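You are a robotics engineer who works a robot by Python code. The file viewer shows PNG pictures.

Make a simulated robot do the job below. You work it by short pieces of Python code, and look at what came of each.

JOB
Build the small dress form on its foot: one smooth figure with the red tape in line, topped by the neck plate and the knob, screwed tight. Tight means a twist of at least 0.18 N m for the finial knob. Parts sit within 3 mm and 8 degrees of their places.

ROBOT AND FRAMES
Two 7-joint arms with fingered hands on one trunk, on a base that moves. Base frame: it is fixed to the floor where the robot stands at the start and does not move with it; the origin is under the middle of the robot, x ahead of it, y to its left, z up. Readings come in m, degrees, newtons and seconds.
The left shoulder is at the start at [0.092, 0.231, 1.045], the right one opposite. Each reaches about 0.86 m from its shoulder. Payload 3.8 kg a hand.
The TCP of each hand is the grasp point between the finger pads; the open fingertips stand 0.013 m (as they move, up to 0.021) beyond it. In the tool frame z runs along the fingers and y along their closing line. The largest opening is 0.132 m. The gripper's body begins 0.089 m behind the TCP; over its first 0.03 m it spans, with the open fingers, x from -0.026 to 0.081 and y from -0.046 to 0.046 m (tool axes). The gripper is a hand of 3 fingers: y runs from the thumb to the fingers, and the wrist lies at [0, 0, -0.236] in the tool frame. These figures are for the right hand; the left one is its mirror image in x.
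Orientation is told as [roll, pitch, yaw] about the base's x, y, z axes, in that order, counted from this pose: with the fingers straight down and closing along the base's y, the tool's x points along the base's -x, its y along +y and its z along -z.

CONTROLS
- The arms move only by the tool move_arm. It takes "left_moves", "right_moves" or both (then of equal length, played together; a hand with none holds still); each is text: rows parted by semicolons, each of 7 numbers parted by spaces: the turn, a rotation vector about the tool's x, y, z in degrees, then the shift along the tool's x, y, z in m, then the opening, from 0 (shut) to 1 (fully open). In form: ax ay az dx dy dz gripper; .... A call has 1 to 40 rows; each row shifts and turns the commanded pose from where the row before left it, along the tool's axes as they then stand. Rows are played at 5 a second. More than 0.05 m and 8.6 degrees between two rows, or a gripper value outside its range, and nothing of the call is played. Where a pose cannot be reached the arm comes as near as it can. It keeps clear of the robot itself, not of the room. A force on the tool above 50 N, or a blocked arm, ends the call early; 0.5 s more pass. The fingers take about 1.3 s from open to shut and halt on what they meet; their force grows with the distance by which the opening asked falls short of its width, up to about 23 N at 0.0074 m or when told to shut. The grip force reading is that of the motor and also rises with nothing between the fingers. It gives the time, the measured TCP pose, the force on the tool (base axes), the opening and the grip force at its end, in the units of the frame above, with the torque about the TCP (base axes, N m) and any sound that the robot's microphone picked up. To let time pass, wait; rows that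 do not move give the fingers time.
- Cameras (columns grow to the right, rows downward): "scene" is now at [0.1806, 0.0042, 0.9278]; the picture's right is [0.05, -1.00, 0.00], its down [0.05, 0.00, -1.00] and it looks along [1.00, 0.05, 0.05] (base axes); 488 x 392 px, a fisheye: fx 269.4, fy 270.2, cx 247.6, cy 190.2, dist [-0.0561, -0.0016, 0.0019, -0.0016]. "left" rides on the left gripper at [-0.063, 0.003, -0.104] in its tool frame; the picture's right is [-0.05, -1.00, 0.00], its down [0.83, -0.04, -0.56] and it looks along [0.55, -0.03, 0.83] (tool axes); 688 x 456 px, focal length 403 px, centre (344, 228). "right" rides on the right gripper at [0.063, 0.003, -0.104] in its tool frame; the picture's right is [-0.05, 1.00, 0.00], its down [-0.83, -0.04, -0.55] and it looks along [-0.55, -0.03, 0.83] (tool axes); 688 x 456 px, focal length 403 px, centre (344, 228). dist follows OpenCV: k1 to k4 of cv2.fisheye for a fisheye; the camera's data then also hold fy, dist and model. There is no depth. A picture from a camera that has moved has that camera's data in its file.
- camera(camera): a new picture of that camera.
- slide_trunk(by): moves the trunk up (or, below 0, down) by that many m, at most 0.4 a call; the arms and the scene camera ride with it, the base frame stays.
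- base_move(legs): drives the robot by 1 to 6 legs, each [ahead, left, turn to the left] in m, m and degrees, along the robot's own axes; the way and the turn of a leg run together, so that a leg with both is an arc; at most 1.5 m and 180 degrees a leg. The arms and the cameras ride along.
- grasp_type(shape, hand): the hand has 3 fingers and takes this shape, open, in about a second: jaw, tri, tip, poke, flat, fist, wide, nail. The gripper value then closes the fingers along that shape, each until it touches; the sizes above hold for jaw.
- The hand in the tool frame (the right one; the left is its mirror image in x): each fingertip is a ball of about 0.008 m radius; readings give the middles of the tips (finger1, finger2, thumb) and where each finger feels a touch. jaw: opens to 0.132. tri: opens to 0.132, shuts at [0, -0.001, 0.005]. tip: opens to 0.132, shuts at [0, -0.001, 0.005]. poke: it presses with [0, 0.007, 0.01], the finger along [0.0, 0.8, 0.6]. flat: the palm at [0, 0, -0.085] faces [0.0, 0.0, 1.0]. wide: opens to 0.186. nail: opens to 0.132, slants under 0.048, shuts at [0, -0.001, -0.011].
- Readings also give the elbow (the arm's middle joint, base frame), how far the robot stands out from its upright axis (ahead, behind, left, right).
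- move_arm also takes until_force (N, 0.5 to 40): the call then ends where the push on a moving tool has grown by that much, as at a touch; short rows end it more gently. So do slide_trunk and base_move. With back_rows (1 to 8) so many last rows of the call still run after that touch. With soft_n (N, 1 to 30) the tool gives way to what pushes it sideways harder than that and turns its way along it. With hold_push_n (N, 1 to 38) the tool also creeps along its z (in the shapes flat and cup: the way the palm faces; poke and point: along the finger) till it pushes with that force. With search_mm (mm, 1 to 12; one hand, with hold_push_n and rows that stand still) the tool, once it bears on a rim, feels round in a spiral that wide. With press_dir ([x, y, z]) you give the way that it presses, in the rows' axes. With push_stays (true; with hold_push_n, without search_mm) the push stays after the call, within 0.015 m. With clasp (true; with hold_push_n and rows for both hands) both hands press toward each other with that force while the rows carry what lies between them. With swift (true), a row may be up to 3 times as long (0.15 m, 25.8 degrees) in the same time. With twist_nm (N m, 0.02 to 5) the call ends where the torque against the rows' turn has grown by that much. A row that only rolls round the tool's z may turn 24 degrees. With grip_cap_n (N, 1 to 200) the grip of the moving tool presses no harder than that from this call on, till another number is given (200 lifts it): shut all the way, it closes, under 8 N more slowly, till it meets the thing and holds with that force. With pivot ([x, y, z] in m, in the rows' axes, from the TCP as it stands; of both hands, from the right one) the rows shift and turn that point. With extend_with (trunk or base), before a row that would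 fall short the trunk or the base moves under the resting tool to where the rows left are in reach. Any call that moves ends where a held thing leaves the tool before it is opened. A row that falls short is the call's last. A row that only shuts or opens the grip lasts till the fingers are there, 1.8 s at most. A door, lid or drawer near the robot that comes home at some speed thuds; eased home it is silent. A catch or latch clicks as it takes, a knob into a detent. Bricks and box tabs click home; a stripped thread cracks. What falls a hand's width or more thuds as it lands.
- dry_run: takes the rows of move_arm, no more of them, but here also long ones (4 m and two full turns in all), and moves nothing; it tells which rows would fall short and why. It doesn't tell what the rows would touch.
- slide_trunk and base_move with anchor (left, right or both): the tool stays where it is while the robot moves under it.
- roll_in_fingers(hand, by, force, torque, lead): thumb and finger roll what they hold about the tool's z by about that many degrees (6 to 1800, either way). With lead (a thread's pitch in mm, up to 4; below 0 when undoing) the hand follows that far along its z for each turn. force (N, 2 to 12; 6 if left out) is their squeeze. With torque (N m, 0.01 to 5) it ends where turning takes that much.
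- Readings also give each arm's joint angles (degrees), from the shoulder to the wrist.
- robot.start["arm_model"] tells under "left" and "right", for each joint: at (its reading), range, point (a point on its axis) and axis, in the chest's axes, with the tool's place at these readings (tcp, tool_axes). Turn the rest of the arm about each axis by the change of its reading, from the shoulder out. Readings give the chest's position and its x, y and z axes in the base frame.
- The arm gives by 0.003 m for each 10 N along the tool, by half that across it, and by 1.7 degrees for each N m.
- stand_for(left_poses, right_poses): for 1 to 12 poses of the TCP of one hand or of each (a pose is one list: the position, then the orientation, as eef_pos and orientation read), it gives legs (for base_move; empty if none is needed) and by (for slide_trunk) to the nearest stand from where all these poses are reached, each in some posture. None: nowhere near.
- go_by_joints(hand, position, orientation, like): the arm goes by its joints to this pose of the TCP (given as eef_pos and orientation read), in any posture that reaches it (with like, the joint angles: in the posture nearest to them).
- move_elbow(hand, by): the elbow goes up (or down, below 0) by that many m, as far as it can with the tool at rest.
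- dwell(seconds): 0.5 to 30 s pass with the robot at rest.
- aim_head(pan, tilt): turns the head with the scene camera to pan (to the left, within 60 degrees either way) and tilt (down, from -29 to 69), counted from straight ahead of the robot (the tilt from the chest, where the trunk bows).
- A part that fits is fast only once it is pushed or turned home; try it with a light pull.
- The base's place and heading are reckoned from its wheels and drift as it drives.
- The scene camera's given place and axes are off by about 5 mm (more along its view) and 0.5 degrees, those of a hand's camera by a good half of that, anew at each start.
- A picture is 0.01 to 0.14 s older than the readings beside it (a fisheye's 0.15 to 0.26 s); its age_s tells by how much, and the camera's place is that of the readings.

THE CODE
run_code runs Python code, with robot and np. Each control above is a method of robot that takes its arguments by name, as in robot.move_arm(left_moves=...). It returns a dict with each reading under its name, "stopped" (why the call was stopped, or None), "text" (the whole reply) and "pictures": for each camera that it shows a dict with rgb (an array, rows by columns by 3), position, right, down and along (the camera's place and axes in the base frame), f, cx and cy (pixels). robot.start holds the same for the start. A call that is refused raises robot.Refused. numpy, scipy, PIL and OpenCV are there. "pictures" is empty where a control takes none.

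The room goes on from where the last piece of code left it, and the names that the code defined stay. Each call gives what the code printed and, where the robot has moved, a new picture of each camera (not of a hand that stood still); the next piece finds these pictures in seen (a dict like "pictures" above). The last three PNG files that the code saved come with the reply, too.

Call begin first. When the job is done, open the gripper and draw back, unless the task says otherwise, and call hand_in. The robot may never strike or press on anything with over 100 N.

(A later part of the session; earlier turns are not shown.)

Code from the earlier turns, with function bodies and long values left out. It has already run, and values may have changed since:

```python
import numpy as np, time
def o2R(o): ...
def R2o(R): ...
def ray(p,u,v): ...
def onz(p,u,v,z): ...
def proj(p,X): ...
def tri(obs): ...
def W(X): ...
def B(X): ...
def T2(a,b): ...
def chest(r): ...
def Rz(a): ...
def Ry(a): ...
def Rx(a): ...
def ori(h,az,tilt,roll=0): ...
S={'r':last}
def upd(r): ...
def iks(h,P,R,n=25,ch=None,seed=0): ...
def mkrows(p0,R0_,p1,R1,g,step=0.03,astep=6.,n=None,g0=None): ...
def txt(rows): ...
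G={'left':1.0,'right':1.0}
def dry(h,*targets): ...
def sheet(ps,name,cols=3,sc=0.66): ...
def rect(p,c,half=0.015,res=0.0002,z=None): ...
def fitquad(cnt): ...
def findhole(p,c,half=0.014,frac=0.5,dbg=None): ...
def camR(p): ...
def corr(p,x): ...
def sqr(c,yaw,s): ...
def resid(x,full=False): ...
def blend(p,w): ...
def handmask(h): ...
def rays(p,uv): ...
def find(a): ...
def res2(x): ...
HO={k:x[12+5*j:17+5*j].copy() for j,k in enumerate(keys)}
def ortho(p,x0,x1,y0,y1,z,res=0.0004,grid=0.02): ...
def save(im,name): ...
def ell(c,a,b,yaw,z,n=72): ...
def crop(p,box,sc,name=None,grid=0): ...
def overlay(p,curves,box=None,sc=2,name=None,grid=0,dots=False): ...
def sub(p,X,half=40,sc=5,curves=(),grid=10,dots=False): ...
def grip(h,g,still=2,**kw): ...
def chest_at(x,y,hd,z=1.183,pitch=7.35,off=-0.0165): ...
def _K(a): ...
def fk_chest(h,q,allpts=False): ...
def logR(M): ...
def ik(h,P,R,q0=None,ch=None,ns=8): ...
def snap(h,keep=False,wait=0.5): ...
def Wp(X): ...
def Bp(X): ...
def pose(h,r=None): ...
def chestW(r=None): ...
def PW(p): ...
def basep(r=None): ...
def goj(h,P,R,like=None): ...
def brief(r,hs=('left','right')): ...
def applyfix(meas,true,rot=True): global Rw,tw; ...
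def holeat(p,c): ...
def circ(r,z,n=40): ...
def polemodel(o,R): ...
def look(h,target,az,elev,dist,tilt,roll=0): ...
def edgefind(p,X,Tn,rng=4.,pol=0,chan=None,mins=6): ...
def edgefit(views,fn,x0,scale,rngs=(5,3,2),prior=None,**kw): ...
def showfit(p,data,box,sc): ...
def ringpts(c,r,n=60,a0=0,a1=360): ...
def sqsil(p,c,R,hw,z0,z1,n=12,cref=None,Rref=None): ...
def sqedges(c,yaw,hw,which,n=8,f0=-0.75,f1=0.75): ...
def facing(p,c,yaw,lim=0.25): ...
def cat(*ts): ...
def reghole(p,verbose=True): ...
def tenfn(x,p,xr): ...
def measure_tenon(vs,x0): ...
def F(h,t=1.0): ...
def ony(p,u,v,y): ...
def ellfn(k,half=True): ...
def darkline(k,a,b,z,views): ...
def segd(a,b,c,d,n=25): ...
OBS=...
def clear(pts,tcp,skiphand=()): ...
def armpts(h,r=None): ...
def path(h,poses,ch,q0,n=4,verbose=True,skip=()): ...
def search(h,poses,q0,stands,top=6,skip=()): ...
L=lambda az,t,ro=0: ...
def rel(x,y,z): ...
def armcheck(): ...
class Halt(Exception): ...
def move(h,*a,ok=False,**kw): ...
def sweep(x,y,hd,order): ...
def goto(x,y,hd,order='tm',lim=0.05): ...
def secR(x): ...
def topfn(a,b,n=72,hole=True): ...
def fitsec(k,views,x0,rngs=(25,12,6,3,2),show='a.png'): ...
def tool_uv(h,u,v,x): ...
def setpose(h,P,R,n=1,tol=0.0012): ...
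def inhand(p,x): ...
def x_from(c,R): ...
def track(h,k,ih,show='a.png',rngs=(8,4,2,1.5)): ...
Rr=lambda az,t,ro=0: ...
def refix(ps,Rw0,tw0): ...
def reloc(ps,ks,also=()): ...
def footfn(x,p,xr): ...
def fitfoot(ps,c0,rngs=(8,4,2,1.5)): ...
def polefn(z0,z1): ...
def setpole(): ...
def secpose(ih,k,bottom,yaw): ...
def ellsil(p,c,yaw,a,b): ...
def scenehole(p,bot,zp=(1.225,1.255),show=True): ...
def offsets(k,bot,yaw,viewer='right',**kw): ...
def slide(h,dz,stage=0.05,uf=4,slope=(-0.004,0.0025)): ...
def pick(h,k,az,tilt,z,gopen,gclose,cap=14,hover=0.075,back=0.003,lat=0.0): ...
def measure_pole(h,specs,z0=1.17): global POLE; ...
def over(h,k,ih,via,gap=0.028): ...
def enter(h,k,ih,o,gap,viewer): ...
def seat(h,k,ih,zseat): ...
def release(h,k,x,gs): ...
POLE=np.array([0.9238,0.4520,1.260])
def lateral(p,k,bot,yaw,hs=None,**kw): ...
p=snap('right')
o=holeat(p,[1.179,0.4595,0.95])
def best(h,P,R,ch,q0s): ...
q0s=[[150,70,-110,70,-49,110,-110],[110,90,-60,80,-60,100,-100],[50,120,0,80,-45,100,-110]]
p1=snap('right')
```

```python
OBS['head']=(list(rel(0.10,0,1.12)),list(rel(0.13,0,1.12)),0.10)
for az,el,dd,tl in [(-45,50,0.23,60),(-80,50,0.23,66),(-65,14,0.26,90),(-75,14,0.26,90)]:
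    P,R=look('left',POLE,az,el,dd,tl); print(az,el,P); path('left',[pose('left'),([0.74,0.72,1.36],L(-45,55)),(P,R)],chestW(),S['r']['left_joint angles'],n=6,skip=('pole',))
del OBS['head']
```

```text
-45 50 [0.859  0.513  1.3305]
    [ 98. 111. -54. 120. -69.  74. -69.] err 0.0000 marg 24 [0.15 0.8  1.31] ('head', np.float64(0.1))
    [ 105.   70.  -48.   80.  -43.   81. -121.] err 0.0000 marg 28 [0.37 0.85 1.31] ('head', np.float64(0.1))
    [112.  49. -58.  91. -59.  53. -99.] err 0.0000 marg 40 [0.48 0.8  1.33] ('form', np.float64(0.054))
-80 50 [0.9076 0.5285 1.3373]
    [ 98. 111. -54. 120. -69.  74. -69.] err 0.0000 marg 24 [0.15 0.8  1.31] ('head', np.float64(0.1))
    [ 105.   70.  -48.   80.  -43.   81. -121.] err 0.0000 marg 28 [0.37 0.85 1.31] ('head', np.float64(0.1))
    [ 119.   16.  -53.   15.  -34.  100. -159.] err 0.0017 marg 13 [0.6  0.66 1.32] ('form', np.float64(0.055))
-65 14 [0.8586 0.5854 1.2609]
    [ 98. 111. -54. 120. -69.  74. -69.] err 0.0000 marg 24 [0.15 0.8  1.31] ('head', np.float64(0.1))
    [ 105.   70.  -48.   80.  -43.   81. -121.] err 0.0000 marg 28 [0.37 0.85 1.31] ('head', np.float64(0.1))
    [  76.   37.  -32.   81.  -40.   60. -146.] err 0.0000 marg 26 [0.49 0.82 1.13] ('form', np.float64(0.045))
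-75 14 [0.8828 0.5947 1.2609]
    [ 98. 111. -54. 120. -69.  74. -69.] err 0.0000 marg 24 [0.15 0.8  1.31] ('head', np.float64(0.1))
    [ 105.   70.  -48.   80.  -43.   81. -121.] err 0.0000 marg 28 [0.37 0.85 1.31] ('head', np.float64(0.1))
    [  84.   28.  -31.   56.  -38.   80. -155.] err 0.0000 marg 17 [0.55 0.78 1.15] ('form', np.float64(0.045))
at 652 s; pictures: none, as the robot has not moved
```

```python
move('left',[0.74,0.72,1.36],L(-45,55),quiet=True)
xp,ps=measure_pole('left',[(-25,50,0.23,60),(-68,50,0.23,66),(-66,14,0.26,90)],z0=1.205); armcheck()
xb=fitsec('bust',ps[:2],[*xp[:2],1.1905,0,0,7],rngs=(8,4,2),show='a.png')
```

```text
pole [0.9251 0.4456 5.7196 0.0056] (0.15, 146)
left elbow [0.5  0.81 1.13] wrist [0.77 0.8  1.26] tcp [0.86 0.59 1.26] ('form', np.float64(0.044))
right elbow [0.89 0.03 1.28] wrist [1.07 0.27 1.32] tcp [1.15 0.35 1.12] ('form', np.float64(0.105))
bust top [0.9251 0.4457 1.1896] axis [ 0.003 -0.004  1.   ] yaw 7.5 bottom [0.9249 0.4459 1.1216] (0.32, 161)
at 661 s; pictures: scene, left, c.png, a.png
```

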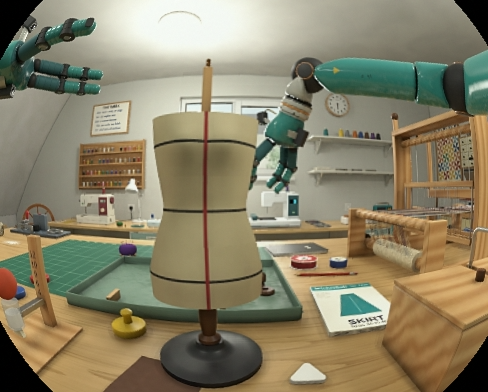

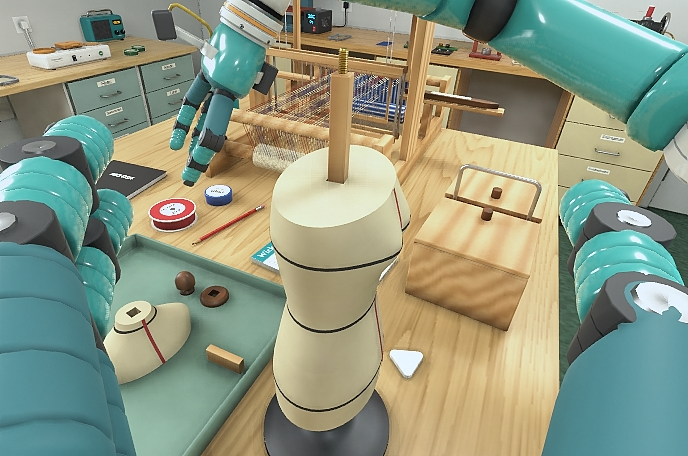

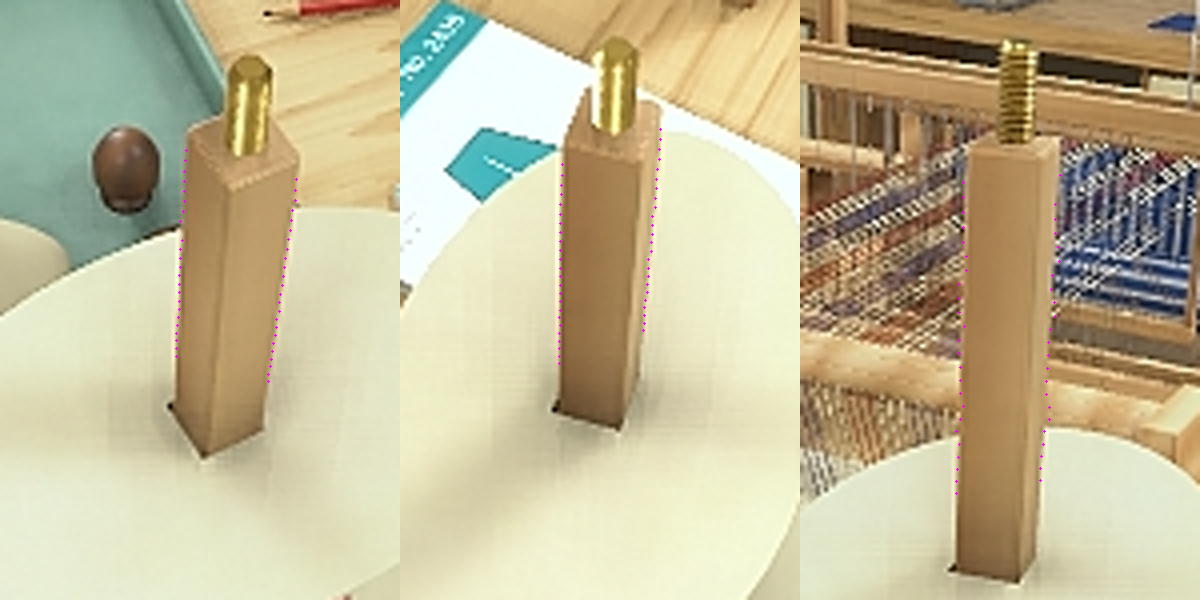

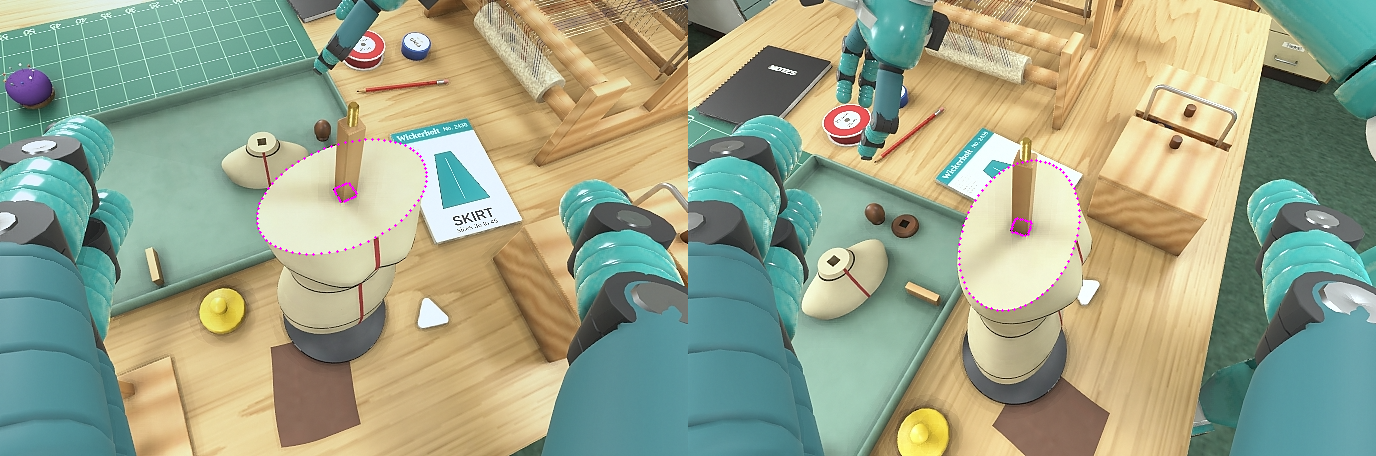

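```python
POLE=np.array([0.9251,0.4456,1.260]); PYAW=7.0; SYAW=7.5; setpole()
OBS['form']=([0.925,0.446,0.9],[0.925,0.446,1.17],0.07)
ih=pick('right','sh',79,15,0.9465,0.5,0.15,cap=11,hover=0.04,back=0.001)
r=move('right',d=[0,0,0.02],step=0.004,still=4)
ih,x,p=track('right','sh',ih)
```

```text
right p [1.1788 0.4587 0.9868] z [ 0.053  0.255 -0.965] y [ 0.983 -0.186  0.005] F [ 0.2  0.3 -0.5] T [ 0.02 -0.    0.01] w 0.0654 gf 0.1 q [  88   54  -72   42  -79   78 -126] el [0.93 0.21 1.21]
clear ('form', np.float64(0.072))
hole (array([1.1795, 0.4595, 0.95  ]), np.float64(-11.36833006234161), np.float64(0.012220032246609495))
right p [1.1806 0.4587 0.9452] z [ 0.053  0.255 -0.965] y [ 0.983 -0.186  0.005] F [ 0.9  0.6 -0.1] T [ 0.03  0.   -0.01] w 0.0654 gf 0.1 q [  85   53  -72   41  -79   75 -127] el [0.93 0.22 1.19]
clear ('form', np.float64(0.067))
right p [1.1805 0.4587 0.9451] z [ 0.053  0.255 -0.965] y [ 0.983 -0.186  0.005] F [ 0.2 -0.1 -0.3] T [-0.01  0.02  0.  ] w 0.0337 gf 11.6 q [  85   53  -72   41  -79   75 -127] el [0.93 0.22 1.19]
  stopped: None ['left_mean force: [-0.13, -0.14, 0.08]', 'right_mean force: [0.04, -0.12, 0.03]', 'right_touch: [[0.0104, 0.019, 0.0055], [-0.0109, 0.02, 0.0061], [0.0001, -0.0187, 0.0043]]']
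[[0.0122, 0.0237, 0.0051], [-0.0125, 0.0262, 0.0049], [-0.0003, -0.025, 0.0035]]
sh top [1.1821 0.4592 0.9502] axis [-0.01  -0.012  1.   ] yaw -13.0 bottom [1.1827 0.4599 0.8862] (0.1, 83)
right p [1.1816 0.4598 0.9657] z [ 0.053  0.255 -0.965] y [ 0.983 -0.186  0.005] F [-0.8  0.2  1.1] T [-0.04  0.01 -0.01] w 0.0336 gf 10.8 q [  87   53  -72   40  -79   77 -127] el [0.93 0.22 1.2 ]
  stopped: None ['left_mean force: [-0.13, -0.26, -0.16]', 'right_mean force: [-0.4, 0.01, -0.52]', 'right_touch: [[0.0103, 0.0183, 0.0061], [-0.0106, 0.0198, 0.0054], [-0.0003, -0.0186, 0.005]]']
sh top [1.1825 0.4599 0.9696] axis [-0.009 -0.012  1.   ] yaw -13.1 bottom [1.1831 0.4607 0.9056] (0.09, 78)
  in hand mm [ 1.7  1.  -4.3] moved mm [ 0.  0. -0.] turned deg [0.03 0.03 0.01]
at 672 s; pictures: scene, right, a.png
```

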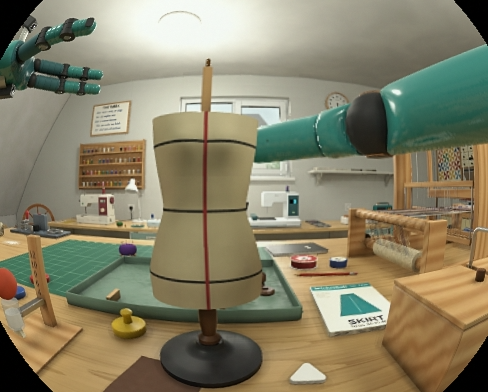

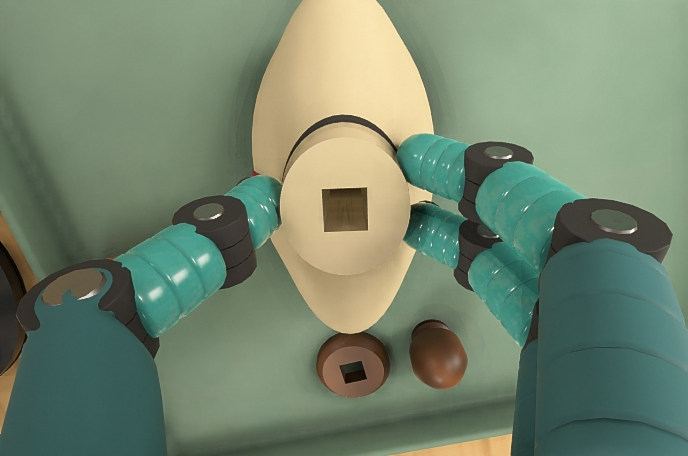

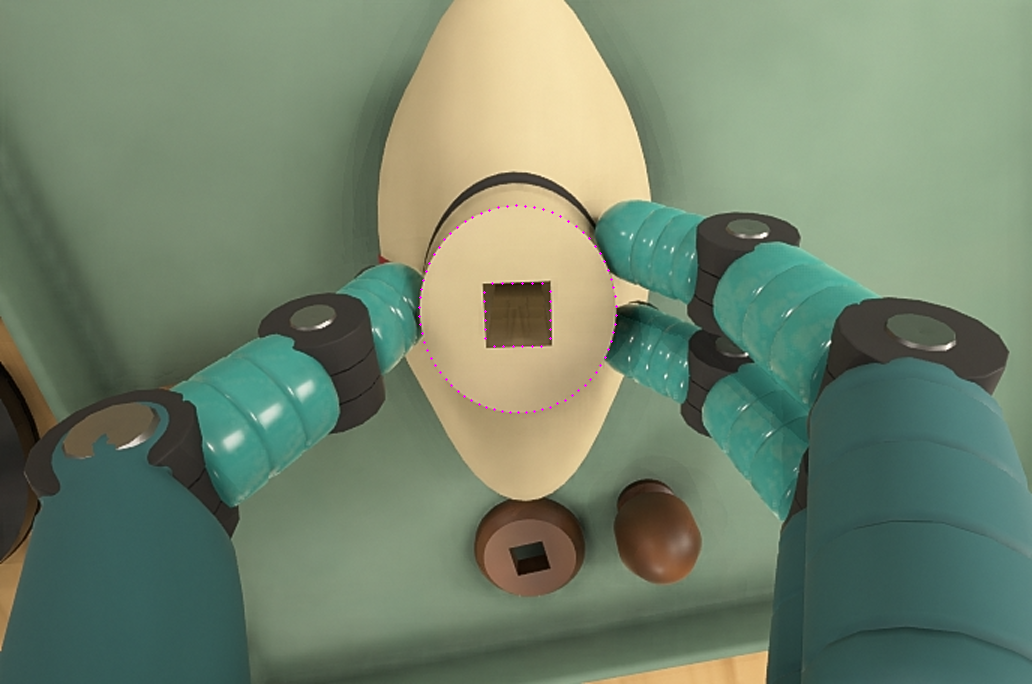

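```python
move('right',[1.17,0.43,1.04],Rr(79,15),step=0.015,quiet=True)
move('right',[1.12,0.34,1.16],Rr(85,15),step=0.02,quiet=True); armcheck()
move('right',[1.02,0.33,1.28],Rr(95,15),step=0.02); armcheck()
P,R=secpose(ih,'sh',POLE+[0,0,0.026],SYAW); print(P,R[:,2])
dry('right',([0.98,0.36,P[2]+0.008],R),(P+[0,0,0.008],R),(P-[0,0,0.10],R))
move('right',[0.98,0.34,P[2]+0.008],R,step=0.015); armcheck()
ih,x,p=track('right','sh',ih)
```

```text
left elbow [0.5  0.82 1.13] wrist [0.77 0.8  1.26] tcp [0.86 0.59 1.26] ('form', np.float64(0.049))
right elbow [0.91 0.09 1.29] wrist [1.12 0.28 1.39] tcp [1.12 0.34 1.16] ('form', np.float64(0.092))
right p [1.0184 0.3318 1.2795] z [-0.016  0.258 -0.966] y [0.996 0.086 0.007] F [ 0.5 -0.6 -0.4] T [-0.02  0.02 -0.02] w 0.0336 gf 11.2 q [ 111   83  -61   76  -66  112 -118] el [0.89 0.08 1.33]
  stopped: None ['right_touch: [[0.0106, 0.019, 0.0066], [-0.0116, 0.0201, 0.0057], [0.0, -0.0176, 0.0053]]']
left elbow [0.5  0.82 1.13] wrist [0.77 0.8  1.26] tcp [0.86 0.59 1.26] ('form', np.float64(0.049))
right elbow [0.89 0.07 1.33] wrist [1.02 0.27 1.51] tcp [1.02 0.33 1.28] ('form', np.float64(0.054))
[0.9242 0.4448 1.3454] [-0.0436  0.2425 -0.9692]
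every row is in reach
right fingertips at the last pose, as now bent (base frame): [[1.041, 0.06, 1.243], [1.036, 0.037, 1.237], [0.991, 0.061, 1.242]]
right p [0.9809 0.3378 1.3526] z [-0.043  0.242 -0.969] y [ 0.987  0.162 -0.003] F [0.6 0.2 0.2] T [-0.01  0.03  0.01] w 0.0332 gf 11.1 q [ 134   79  -85   68  -56  115 -123] el [0.86 0.09 1.39]
  stopped: None ['right_touch: [[0.0102, 0.0182, 0.0048], [-0.0112, 0.0188, 0.0058], [0.0006, -0.019, 0.0048]]']
left elbow [0.5  0.81 1.13] wrist [0.77 0.8  1.26] tcp [0.86 0.59 1.26] ('form', np.float64(0.048))
right elbow [0.86 0.09 1.39] wrist [0.99 0.28 1.58] tcp [0.98 0.34 1.35] ('pole', np.float64(0.071))
sh top [0.9817 0.3394 1.3574] axis [-0.004 -0.005  1.   ] yaw 7.0 bottom [0.982  0.3396 1.2934] (0.13, 82)
  in hand mm [ 1.7  0.5 -4.1] moved mm [-0.  -0.5  0.2] turned deg [-0.46  0.19  0.05]
at 681 s; pictures: scene, right, left, a.png
```

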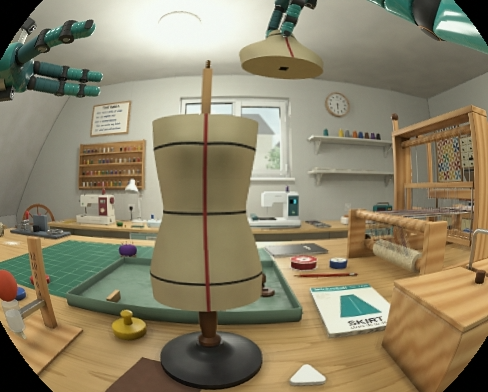

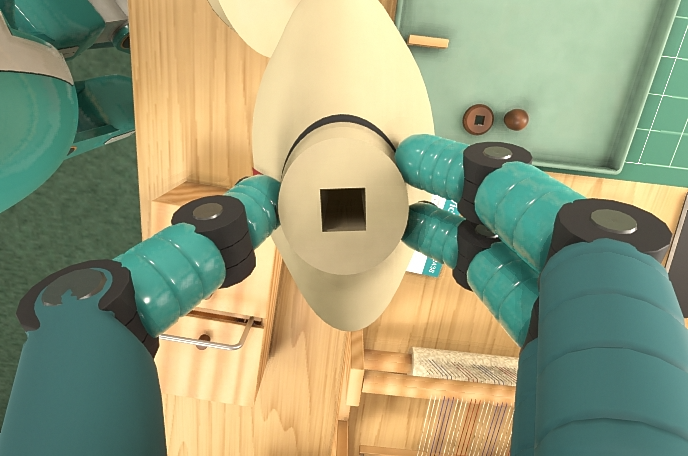

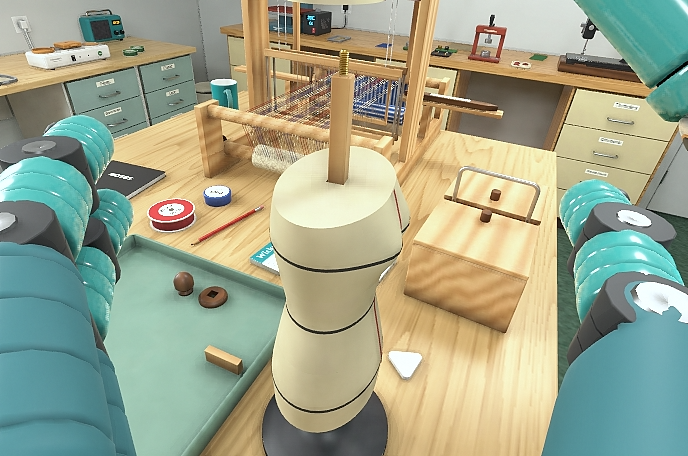

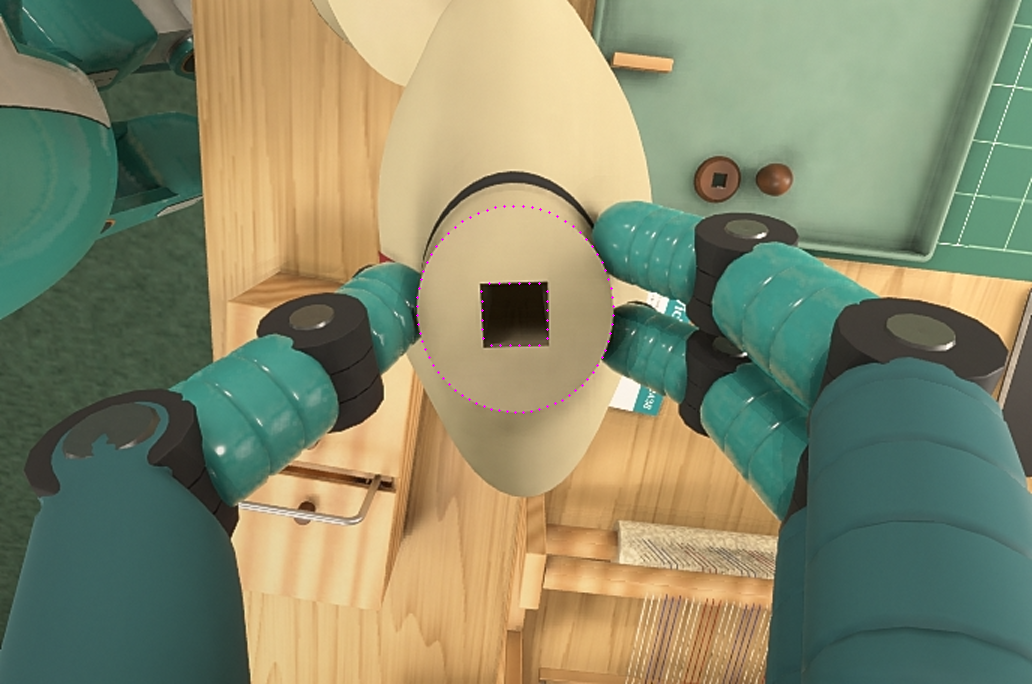

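```python
P,R=secpose(ih,'sh',POLE+[0,0,0.026],SYAW)
move('right',P+[0,0,0.007],R,step=0.012,quiet=True)
move('right',P,R,step=0.004)
ih,x,p=track('right','sh',ih,show=None)
bot=x[:3]-secR(x)[:,2]*0.064; print('right cam says',(bot-POLE)*1e3)
o=offsets('sh',bot,x[5],viewer='left')
```

```text
right p [0.9255 0.4451 1.3446] z [-0.05   0.239 -0.97 ] y [ 0.985  0.173 -0.008] F [ 0.5  0.4 -0.5] T [-0.    0.01  0.03] w 0.0326 gf 11.0 q [ 135   68  -85   71  -52  107 -110] el [0.86 0.15 1.41]
  stopped: None ['right_touch: [[0.0092, 0.0179, 0.0057], [-0.0108, 0.02, 0.0051], [-0.0006, -0.0185, 0.0049]]']
sh top [0.927  0.4473 1.349 ] axis [ 0.005 -0.007  1.   ] yaw 8.2 bottom [0.9266 0.4477 1.285 ] (0.12, 76)
  in hand mm [ 1.7  0.5 -4.1] moved mm [0. 0. 0.] turned deg [ 0.46  0.44 -0.54]
right cam says [ 1.5163  2.1432 25.0313]
left right dir [-0.92 -0.4 ] offset mm 0.11 sec [ 1.73 -0.66] (0.12, 16) pole [-0.62  5.82] (0.4, 28)
scene hole (np.float64(208.72), np.float64(53.54)) z 1.2842 pole shift [3.36 5.47] offset mm 0.49
section - pole mm [ 0.09 -0.49]
at 686 s; pictures: scene, right, left, b.png
```

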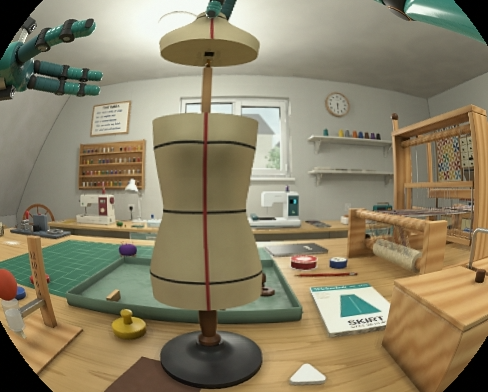

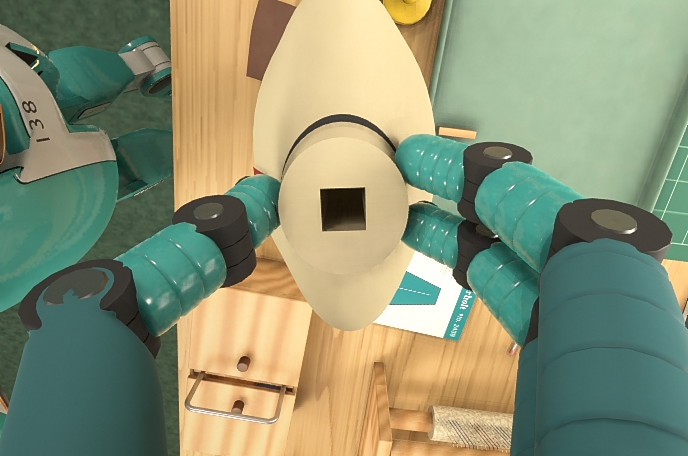

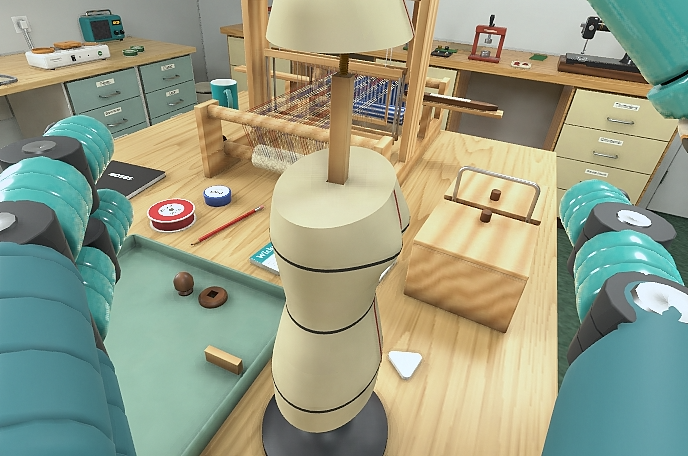

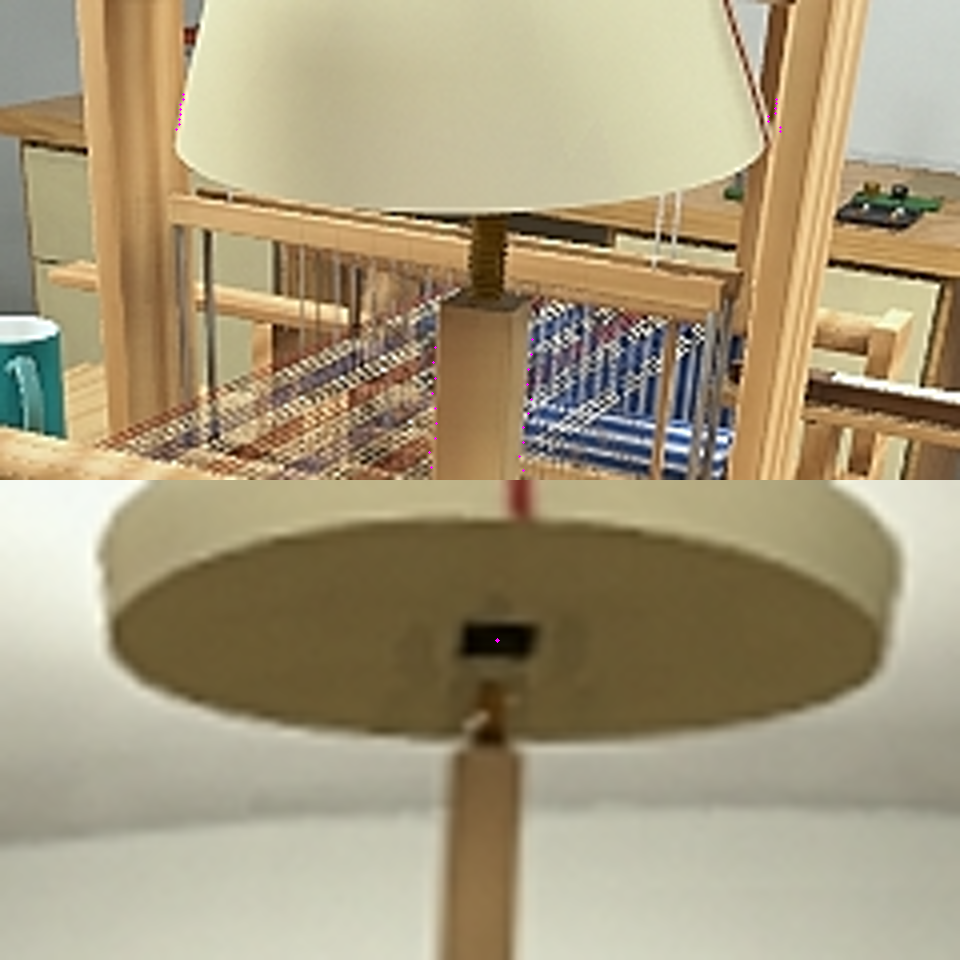

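```python
move('right',d=[-0.0017,0.0001,-0.003],n=2,quiet=True)
r=move('right',d=[0,0,-0.018],step=0.003,until_force=2,quiet=True)
ih,x,p=track('right','sh',ih,show=None); bot=x[:3]-secR(x)[:,2]*0.064; print('right cam says',(bot-POLE)*1e3)
if not r['stopped']:
    r=move('right',d=[0,0,-0.016],step=0.001,until_force=2.5); print(F('right'))
    ih,x,p=track('right','sh',ih,show=None)
```

```text
sh top [0.9259 0.4483 1.3267] axis [0.024 0.004 1.   ] yaw 9.9 bottom [0.9243 0.448  1.2627] (0.11, 75)
  in hand mm [ 1.6  0.6 -4. ] moved mm [-0.1  0.1  0.1] turned deg [ 1.51 -0.46 -1.37]
right cam says [-0.7751  2.4427  2.7323]
right p [0.9239 0.4463 1.3091] z [-0.05   0.239 -0.97 ] y [ 0.985  0.173 -0.008] F [ 0.3 -0.3  0.4] T [-0.05 -0.02 -0.01] w 0.0326 gf 10.4 q [ 132   71  -84   80  -53  102 -108] el [0.87 0.14 1.4 ]
  stopped: None ['right_touch: [[0.01, 0.0188, 0.0061], [-0.0108, 0.0201, 0.0063], [-0.0006, -0.0188, 0.0048]]']
[ 0.0569  0.092  -0.46  ]
sh top [0.9247 0.4477 1.3125] axis [0.017 0.009 1.   ] yaw 9.9 bottom [0.9236 0.4472 1.2485] (0.12, 74)
  in hand mm [ 1.7  0.6 -4. ] moved mm [ 0.1  0.  -0. ] turned deg [-0.31 -0.34 -0.09]
at 694 s; pictures: scene, right, left
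```

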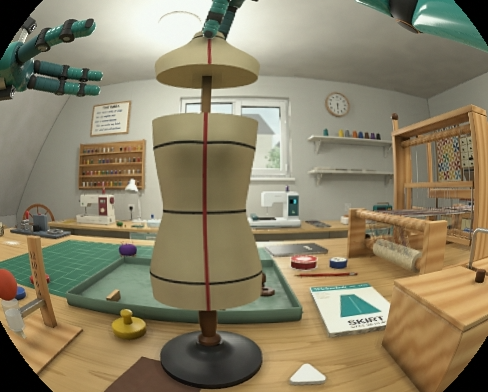

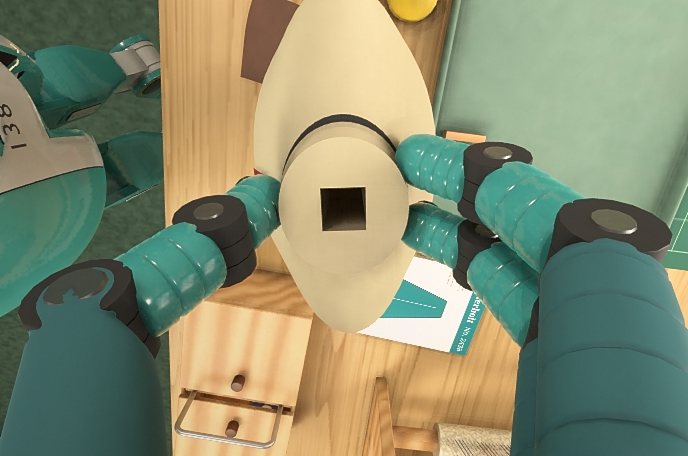

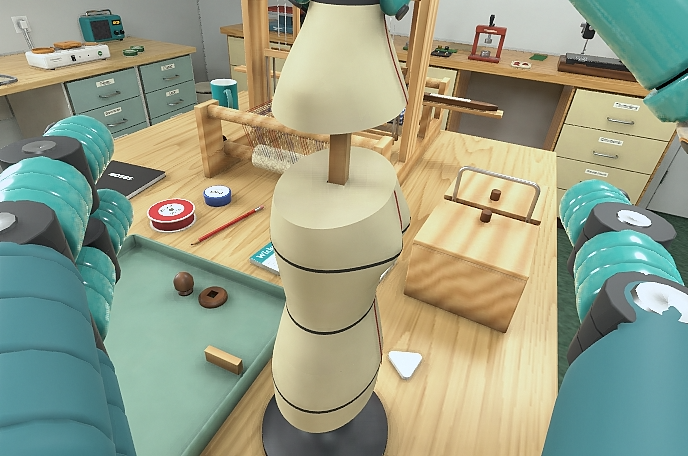

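```python
r=slide('right',0.048,stage=0.025,slope=(0,0),uf=4)
ih,x,p=track('right','sh',ih,show=None)
dz=x[2]-0.064-1.190; print(dz)
if dz<0.016:
    r=move('right',d=[0,0,-dz-0.005],step=0.0015,until_force=4); print(F('right'))
    ih,x,p=track('right','sh',ih)
```

```text
z 1.2823 F [-0.17 -0.01 -0.44] T [-0.02 -0.04 -0.01] elbow [0.87 0.12 1.39] []
z 1.2612 F [ 0.1  -0.41  1.45] T [ 0.03 -0.04 -0.04] elbow [0.87 0.12 1.38] []
sh top [0.9249 0.4478 1.2665] axis [ 0.033 -0.005  0.999] yaw 10.5 bottom [0.9227 0.4481 1.2025] (0.13, 77)
  in hand mm [ 1.6  1.1 -3.9] moved mm [-0.1  0.5  0.1] turned deg [ 0.93  0.91 -0.39]
0.012466506405396371
right p [0.9236 0.4465 1.2504] z [-0.045  0.245 -0.969] y [ 0.985  0.173 -0.002] F [-0.2  0.1  1.9] T [ 0.04 -0.07  0.02] w 0.0315 gf 11.0 q [ 129   76  -87   91  -54   93 -106] el [0.88 0.12 1.38]
  stopped: stopped in row 11 (right hand): the force on the tool changed by as much as was asked; the commanded pose now lies on the row's line, as far along as the tool got ['right_touch: [[0.0095, 0.0191, 0.0061], [-0.0102, 0.0201, 0.0064], [-0.0002, -0.0177, 0.0056]]', "stopped in row 11 (right hand): the force on the tool changed by as much as was asked; the commanded pose now lies on the row's line, as far along as the tool got"]
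[-0.2968 -0.1686  1.78  ]
sh top [0.9245 0.4472 1.254 ] axis [ 0.032 -0.016  0.999] yaw 11.6 bottom [0.9225 0.4482 1.19  ] (0.12, 70)
  in hand mm [ 1.5  1.1 -3.8] moved mm [-0.1 -0.   0.1] turned deg [ 0.27  0.39 -1.05]
at 704 s; pictures: scene, right, left, a.png
```

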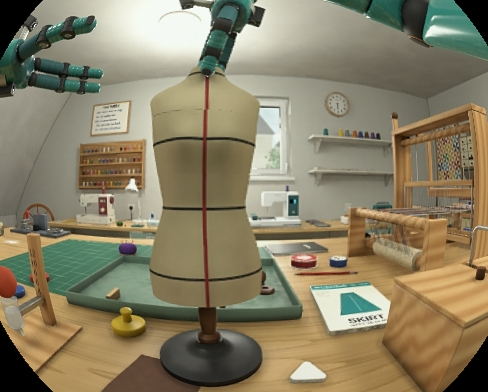

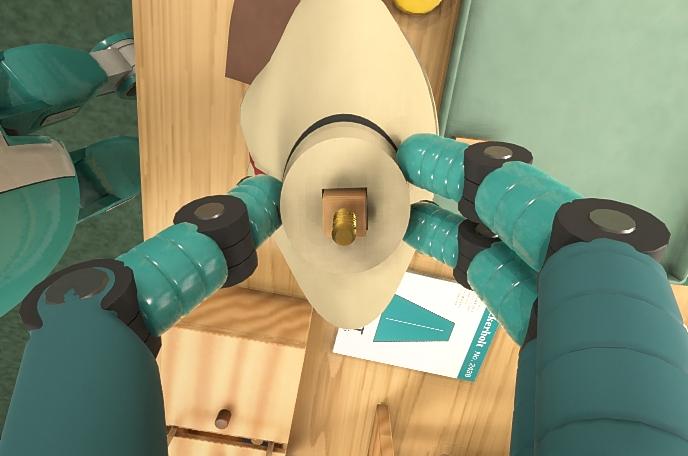

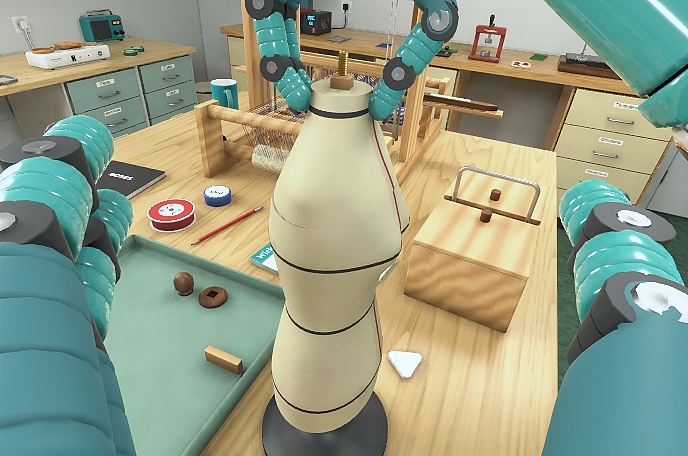

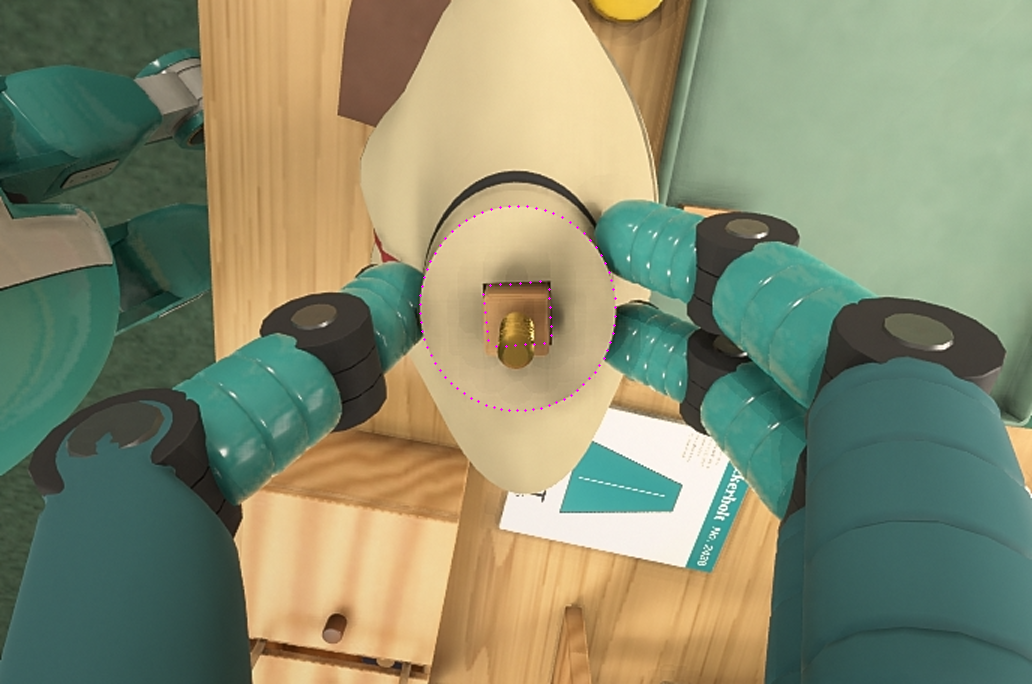

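```python
for g in (0.32,0.4,0.5): r=grip('right',g,still=2)
brief(r,['right'])
move('right',d=[0,0,0.045],step=0.008)
pr1=snap('right'); pl1=snap('left'); psn=snap('scene')
save(np.hstack([crop(pl1,(250,30,430,290),3.5),crop(psn,(140,50,270,232),5)]),'a.png')
crop(pr1,(230,0,460,300),3.5,'b.png')
```

```text
right p [0.9238 0.4467 1.2499] z [-0.048  0.242 -0.969] y [ 0.984  0.176 -0.005] F [ 0.2 -0.2 -0.1] T [-0.01  0.02 -0.01] w 0.0653 gf 0.1 q [ 129   76  -87   91  -54   93 -106] el [0.87 0.12 1.37]
  stopped: None ['left_mean force: [0.03, 0.11, 0.4]', 'right_mean force: [0.03, 0.19, -0.05]']
right p [0.9242 0.448  1.2951] z [-0.048  0.242 -0.969] y [ 0.984  0.176 -0.005] F [-1.  -0.2  0.4] T [0.   0.   0.02] w 0.0653 gf 0.1 q [ 132   72  -85   83  -53  100 -107] el [0.87 0.13 1.39]
at 710 s; pictures: scene, right, left, a.png, b.png
```

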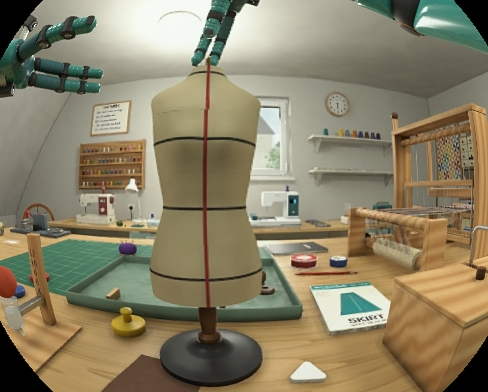

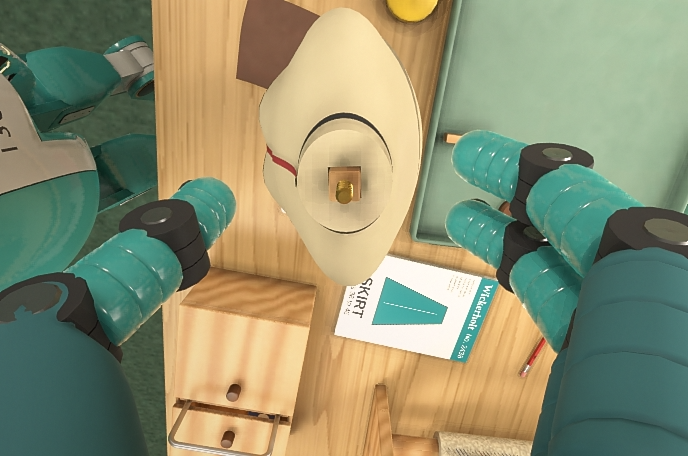

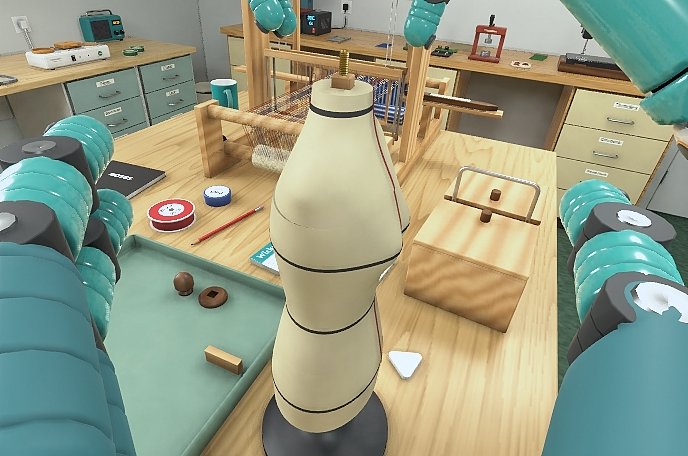

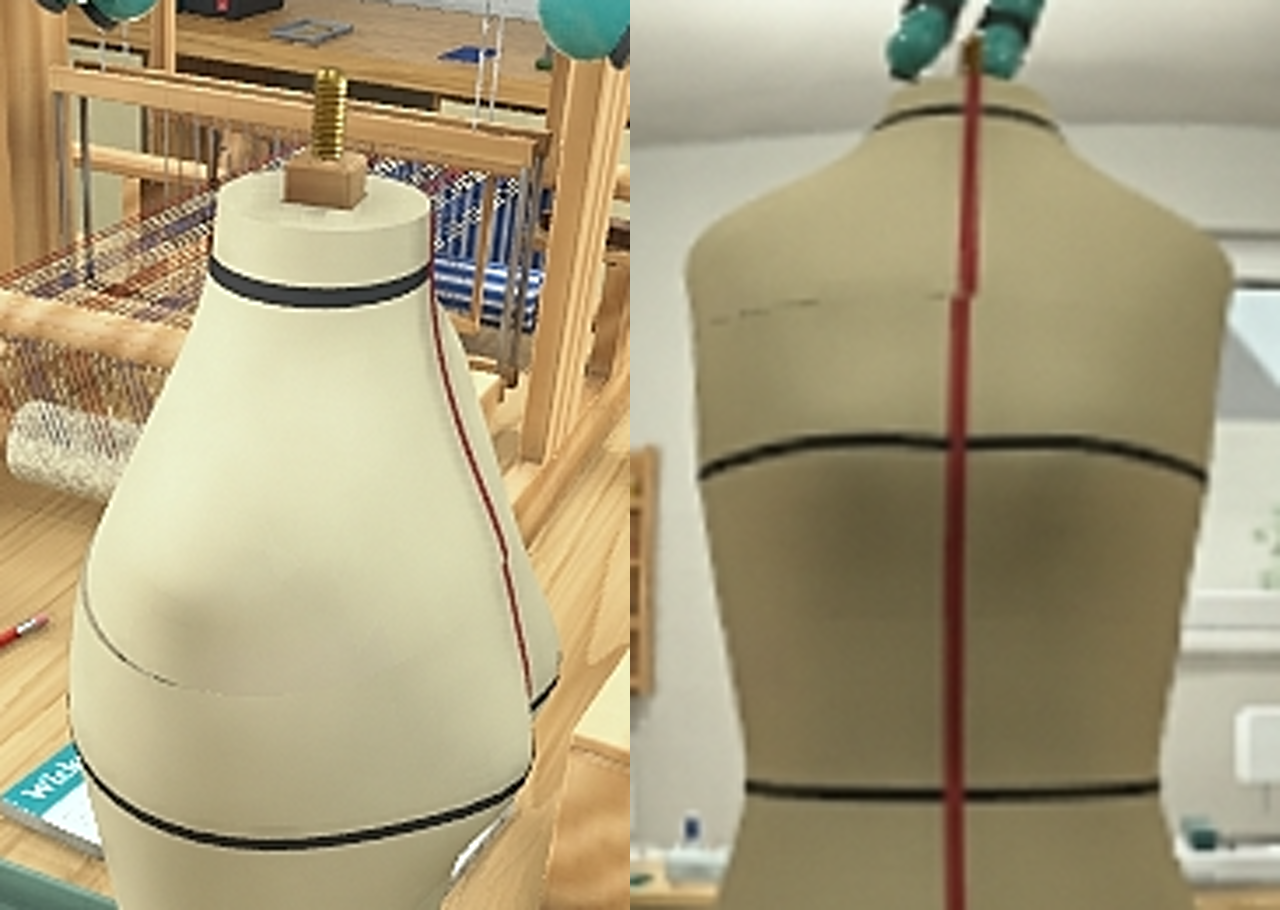

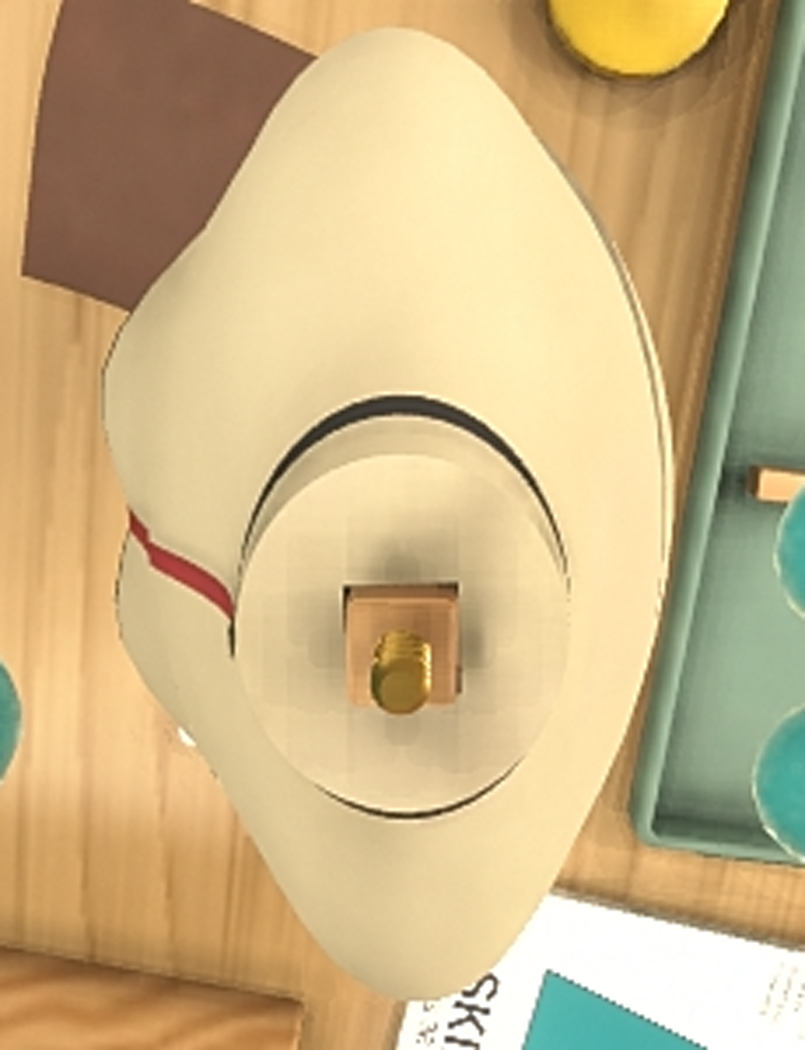

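```python
OBS['form']=([0.925,0.446,0.9],[0.925,0.446,1.19],0.07)
move('right',[0.95,0.40,1.32],Rr(90,15),quiet=True)
move('right',[1.04,0.30,1.29],Rr(70,15),quiet=True)
move('right',[1.13,0.30,1.12],Rr(45,20),quiet=True); armcheck()
move('right',[1.16,0.35,1.0],Rr(10,30)); k1=snap('right')
move('right',[1.16,0.35,1.0],Rr(-60,5)); k2=snap('right')
move('right',[1.16,0.347,0.97],Rr(-128,0),g=0.38,still=2); k3=snap('right'); armcheck()
for p in (k1,k2,k3): print(holeat(p,HO['plate']))
save(np.hstack([sub(p,[1.17,0.345,0.9],110,2.2,grid=20) for p in (k1,k2,k3)]),'a.png')
```

```text
left elbow [0.5  0.81 1.14] wrist [0.77 0.8  1.26] tcp [0.86 0.59 1.26] ('form', np.float64(0.04))
right elbow [0.87 0.02 1.31] wrist [1.07 0.24 1.34] tcp [1.13 0.3  1.12] ('form', np.float64(0.12))
right p [1.1589 0.3509 1.0002] z [ 0.495  0.087 -0.864] y [ 0.173 -0.985  0.   ] F [-1.   0.3 -0.8] T [ 0.02 -0.    0.  ] w 0.0653 gf 0.0 q [ 110   82 -110   97 -102   57  -19] el [0.91 0.08 1.3 ]
right p [1.1598 0.3503 1.0019] z [ 0.037 -0.073 -0.997] y [-0.87  -0.493  0.003] F [ 0.5 -0.2  0.6] T [-0.   -0.01 -0.01] w 0.0653 gf 0.0 q [ 104   65 -104   57  -69   82   17] el [0.93 0.17 1.27]
right p [1.1608 0.3484 0.9691] z [ 0.01  -0.001 -1.   ] y [-0.785  0.619 -0.009] F [ 0.  -0.5  0.4] T [ 0.    0.01 -0.01] w 0.0509 gf 0.0 q [ 102   65 -108   56  -62   76   81] el [0.93 0.17 1.26]
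  stopped: None ['left_mean force: [-0.09, -0.13, -0.03]', 'right_mean force: [0.41, -0.01, 0.14]']
left elbow [0.5  0.82 1.13] wrist [0.76 0.8  1.26] tcp [0.86 0.59 1.26] ('form', np.float64(0.04))
right elbow [0.93 0.17 1.26] wrist [1.16 0.35 1.21] tcp [1.16 0.35 0.97] ('form', np.float64(0.105))
(array([1.1601, 0.3474, 0.8951]), np.float64(2.004127051868058), np.float64(0.011909846002079092))
(array([1.1595, 0.3469, 0.8951]), np.float64(2.500113463714398), np.float64(0.012480975972479356))
(array([1.1591, 0.3469, 0.8951]), np.float64(2.106008702192166), np.float64(0.012425120952213228))
at 724 s; pictures: scene, right, a.png
```

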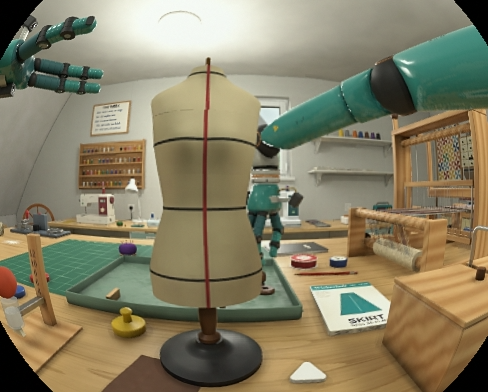

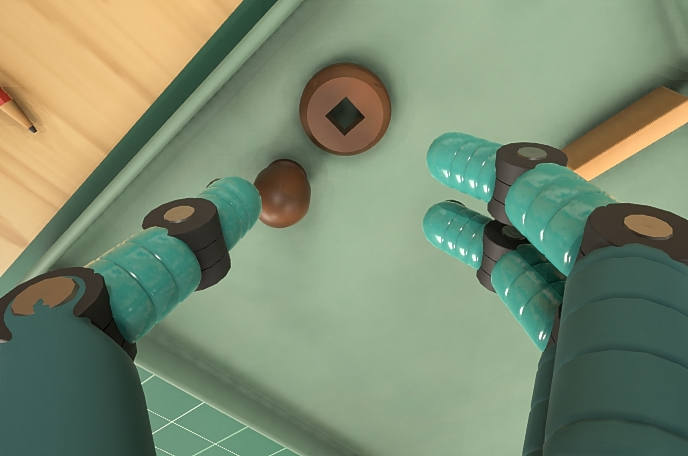

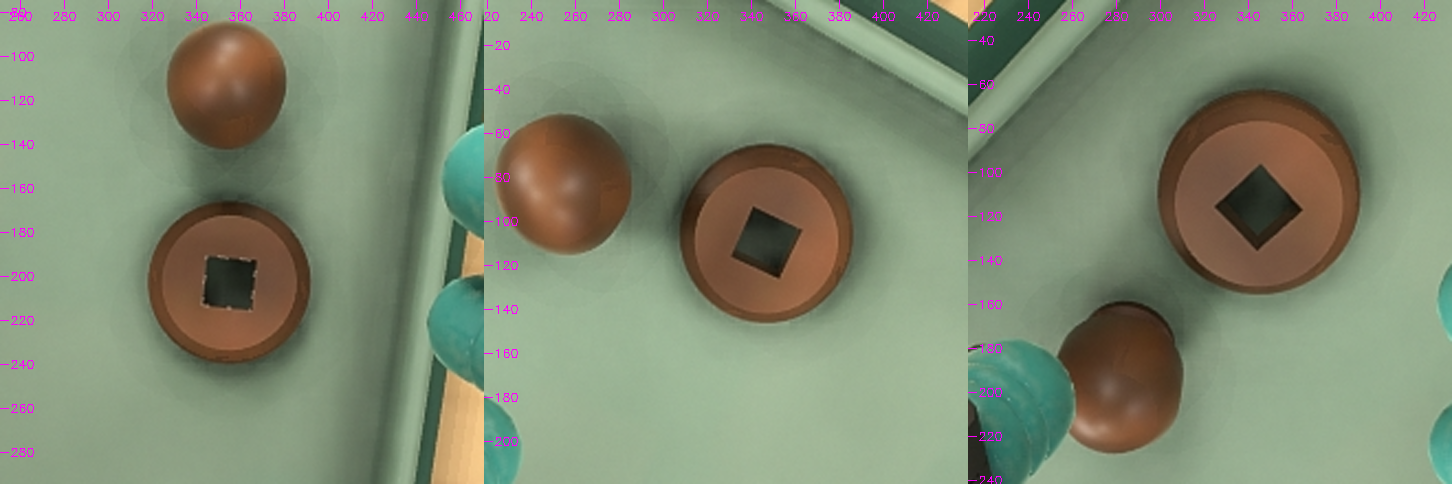

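```python
import inspect
print(G)
pr=snap('right'); pl=snap('left')
from PIL import Image
Image.fromarray(pr['rgb']).resize((1376,912)).save('r.png'); Image.fromarray(pl['rgb']).resize((1376,912)).save('l.png')
print(pr['tcp'],pl['tcp'])
```

```text
{'left': 1.0, 'right': 0.38}
[1.1611 0.3485 0.9696] [0.8622 0.5857 1.2612]
at 725 s; pictures: scene, r.png, l.png
```

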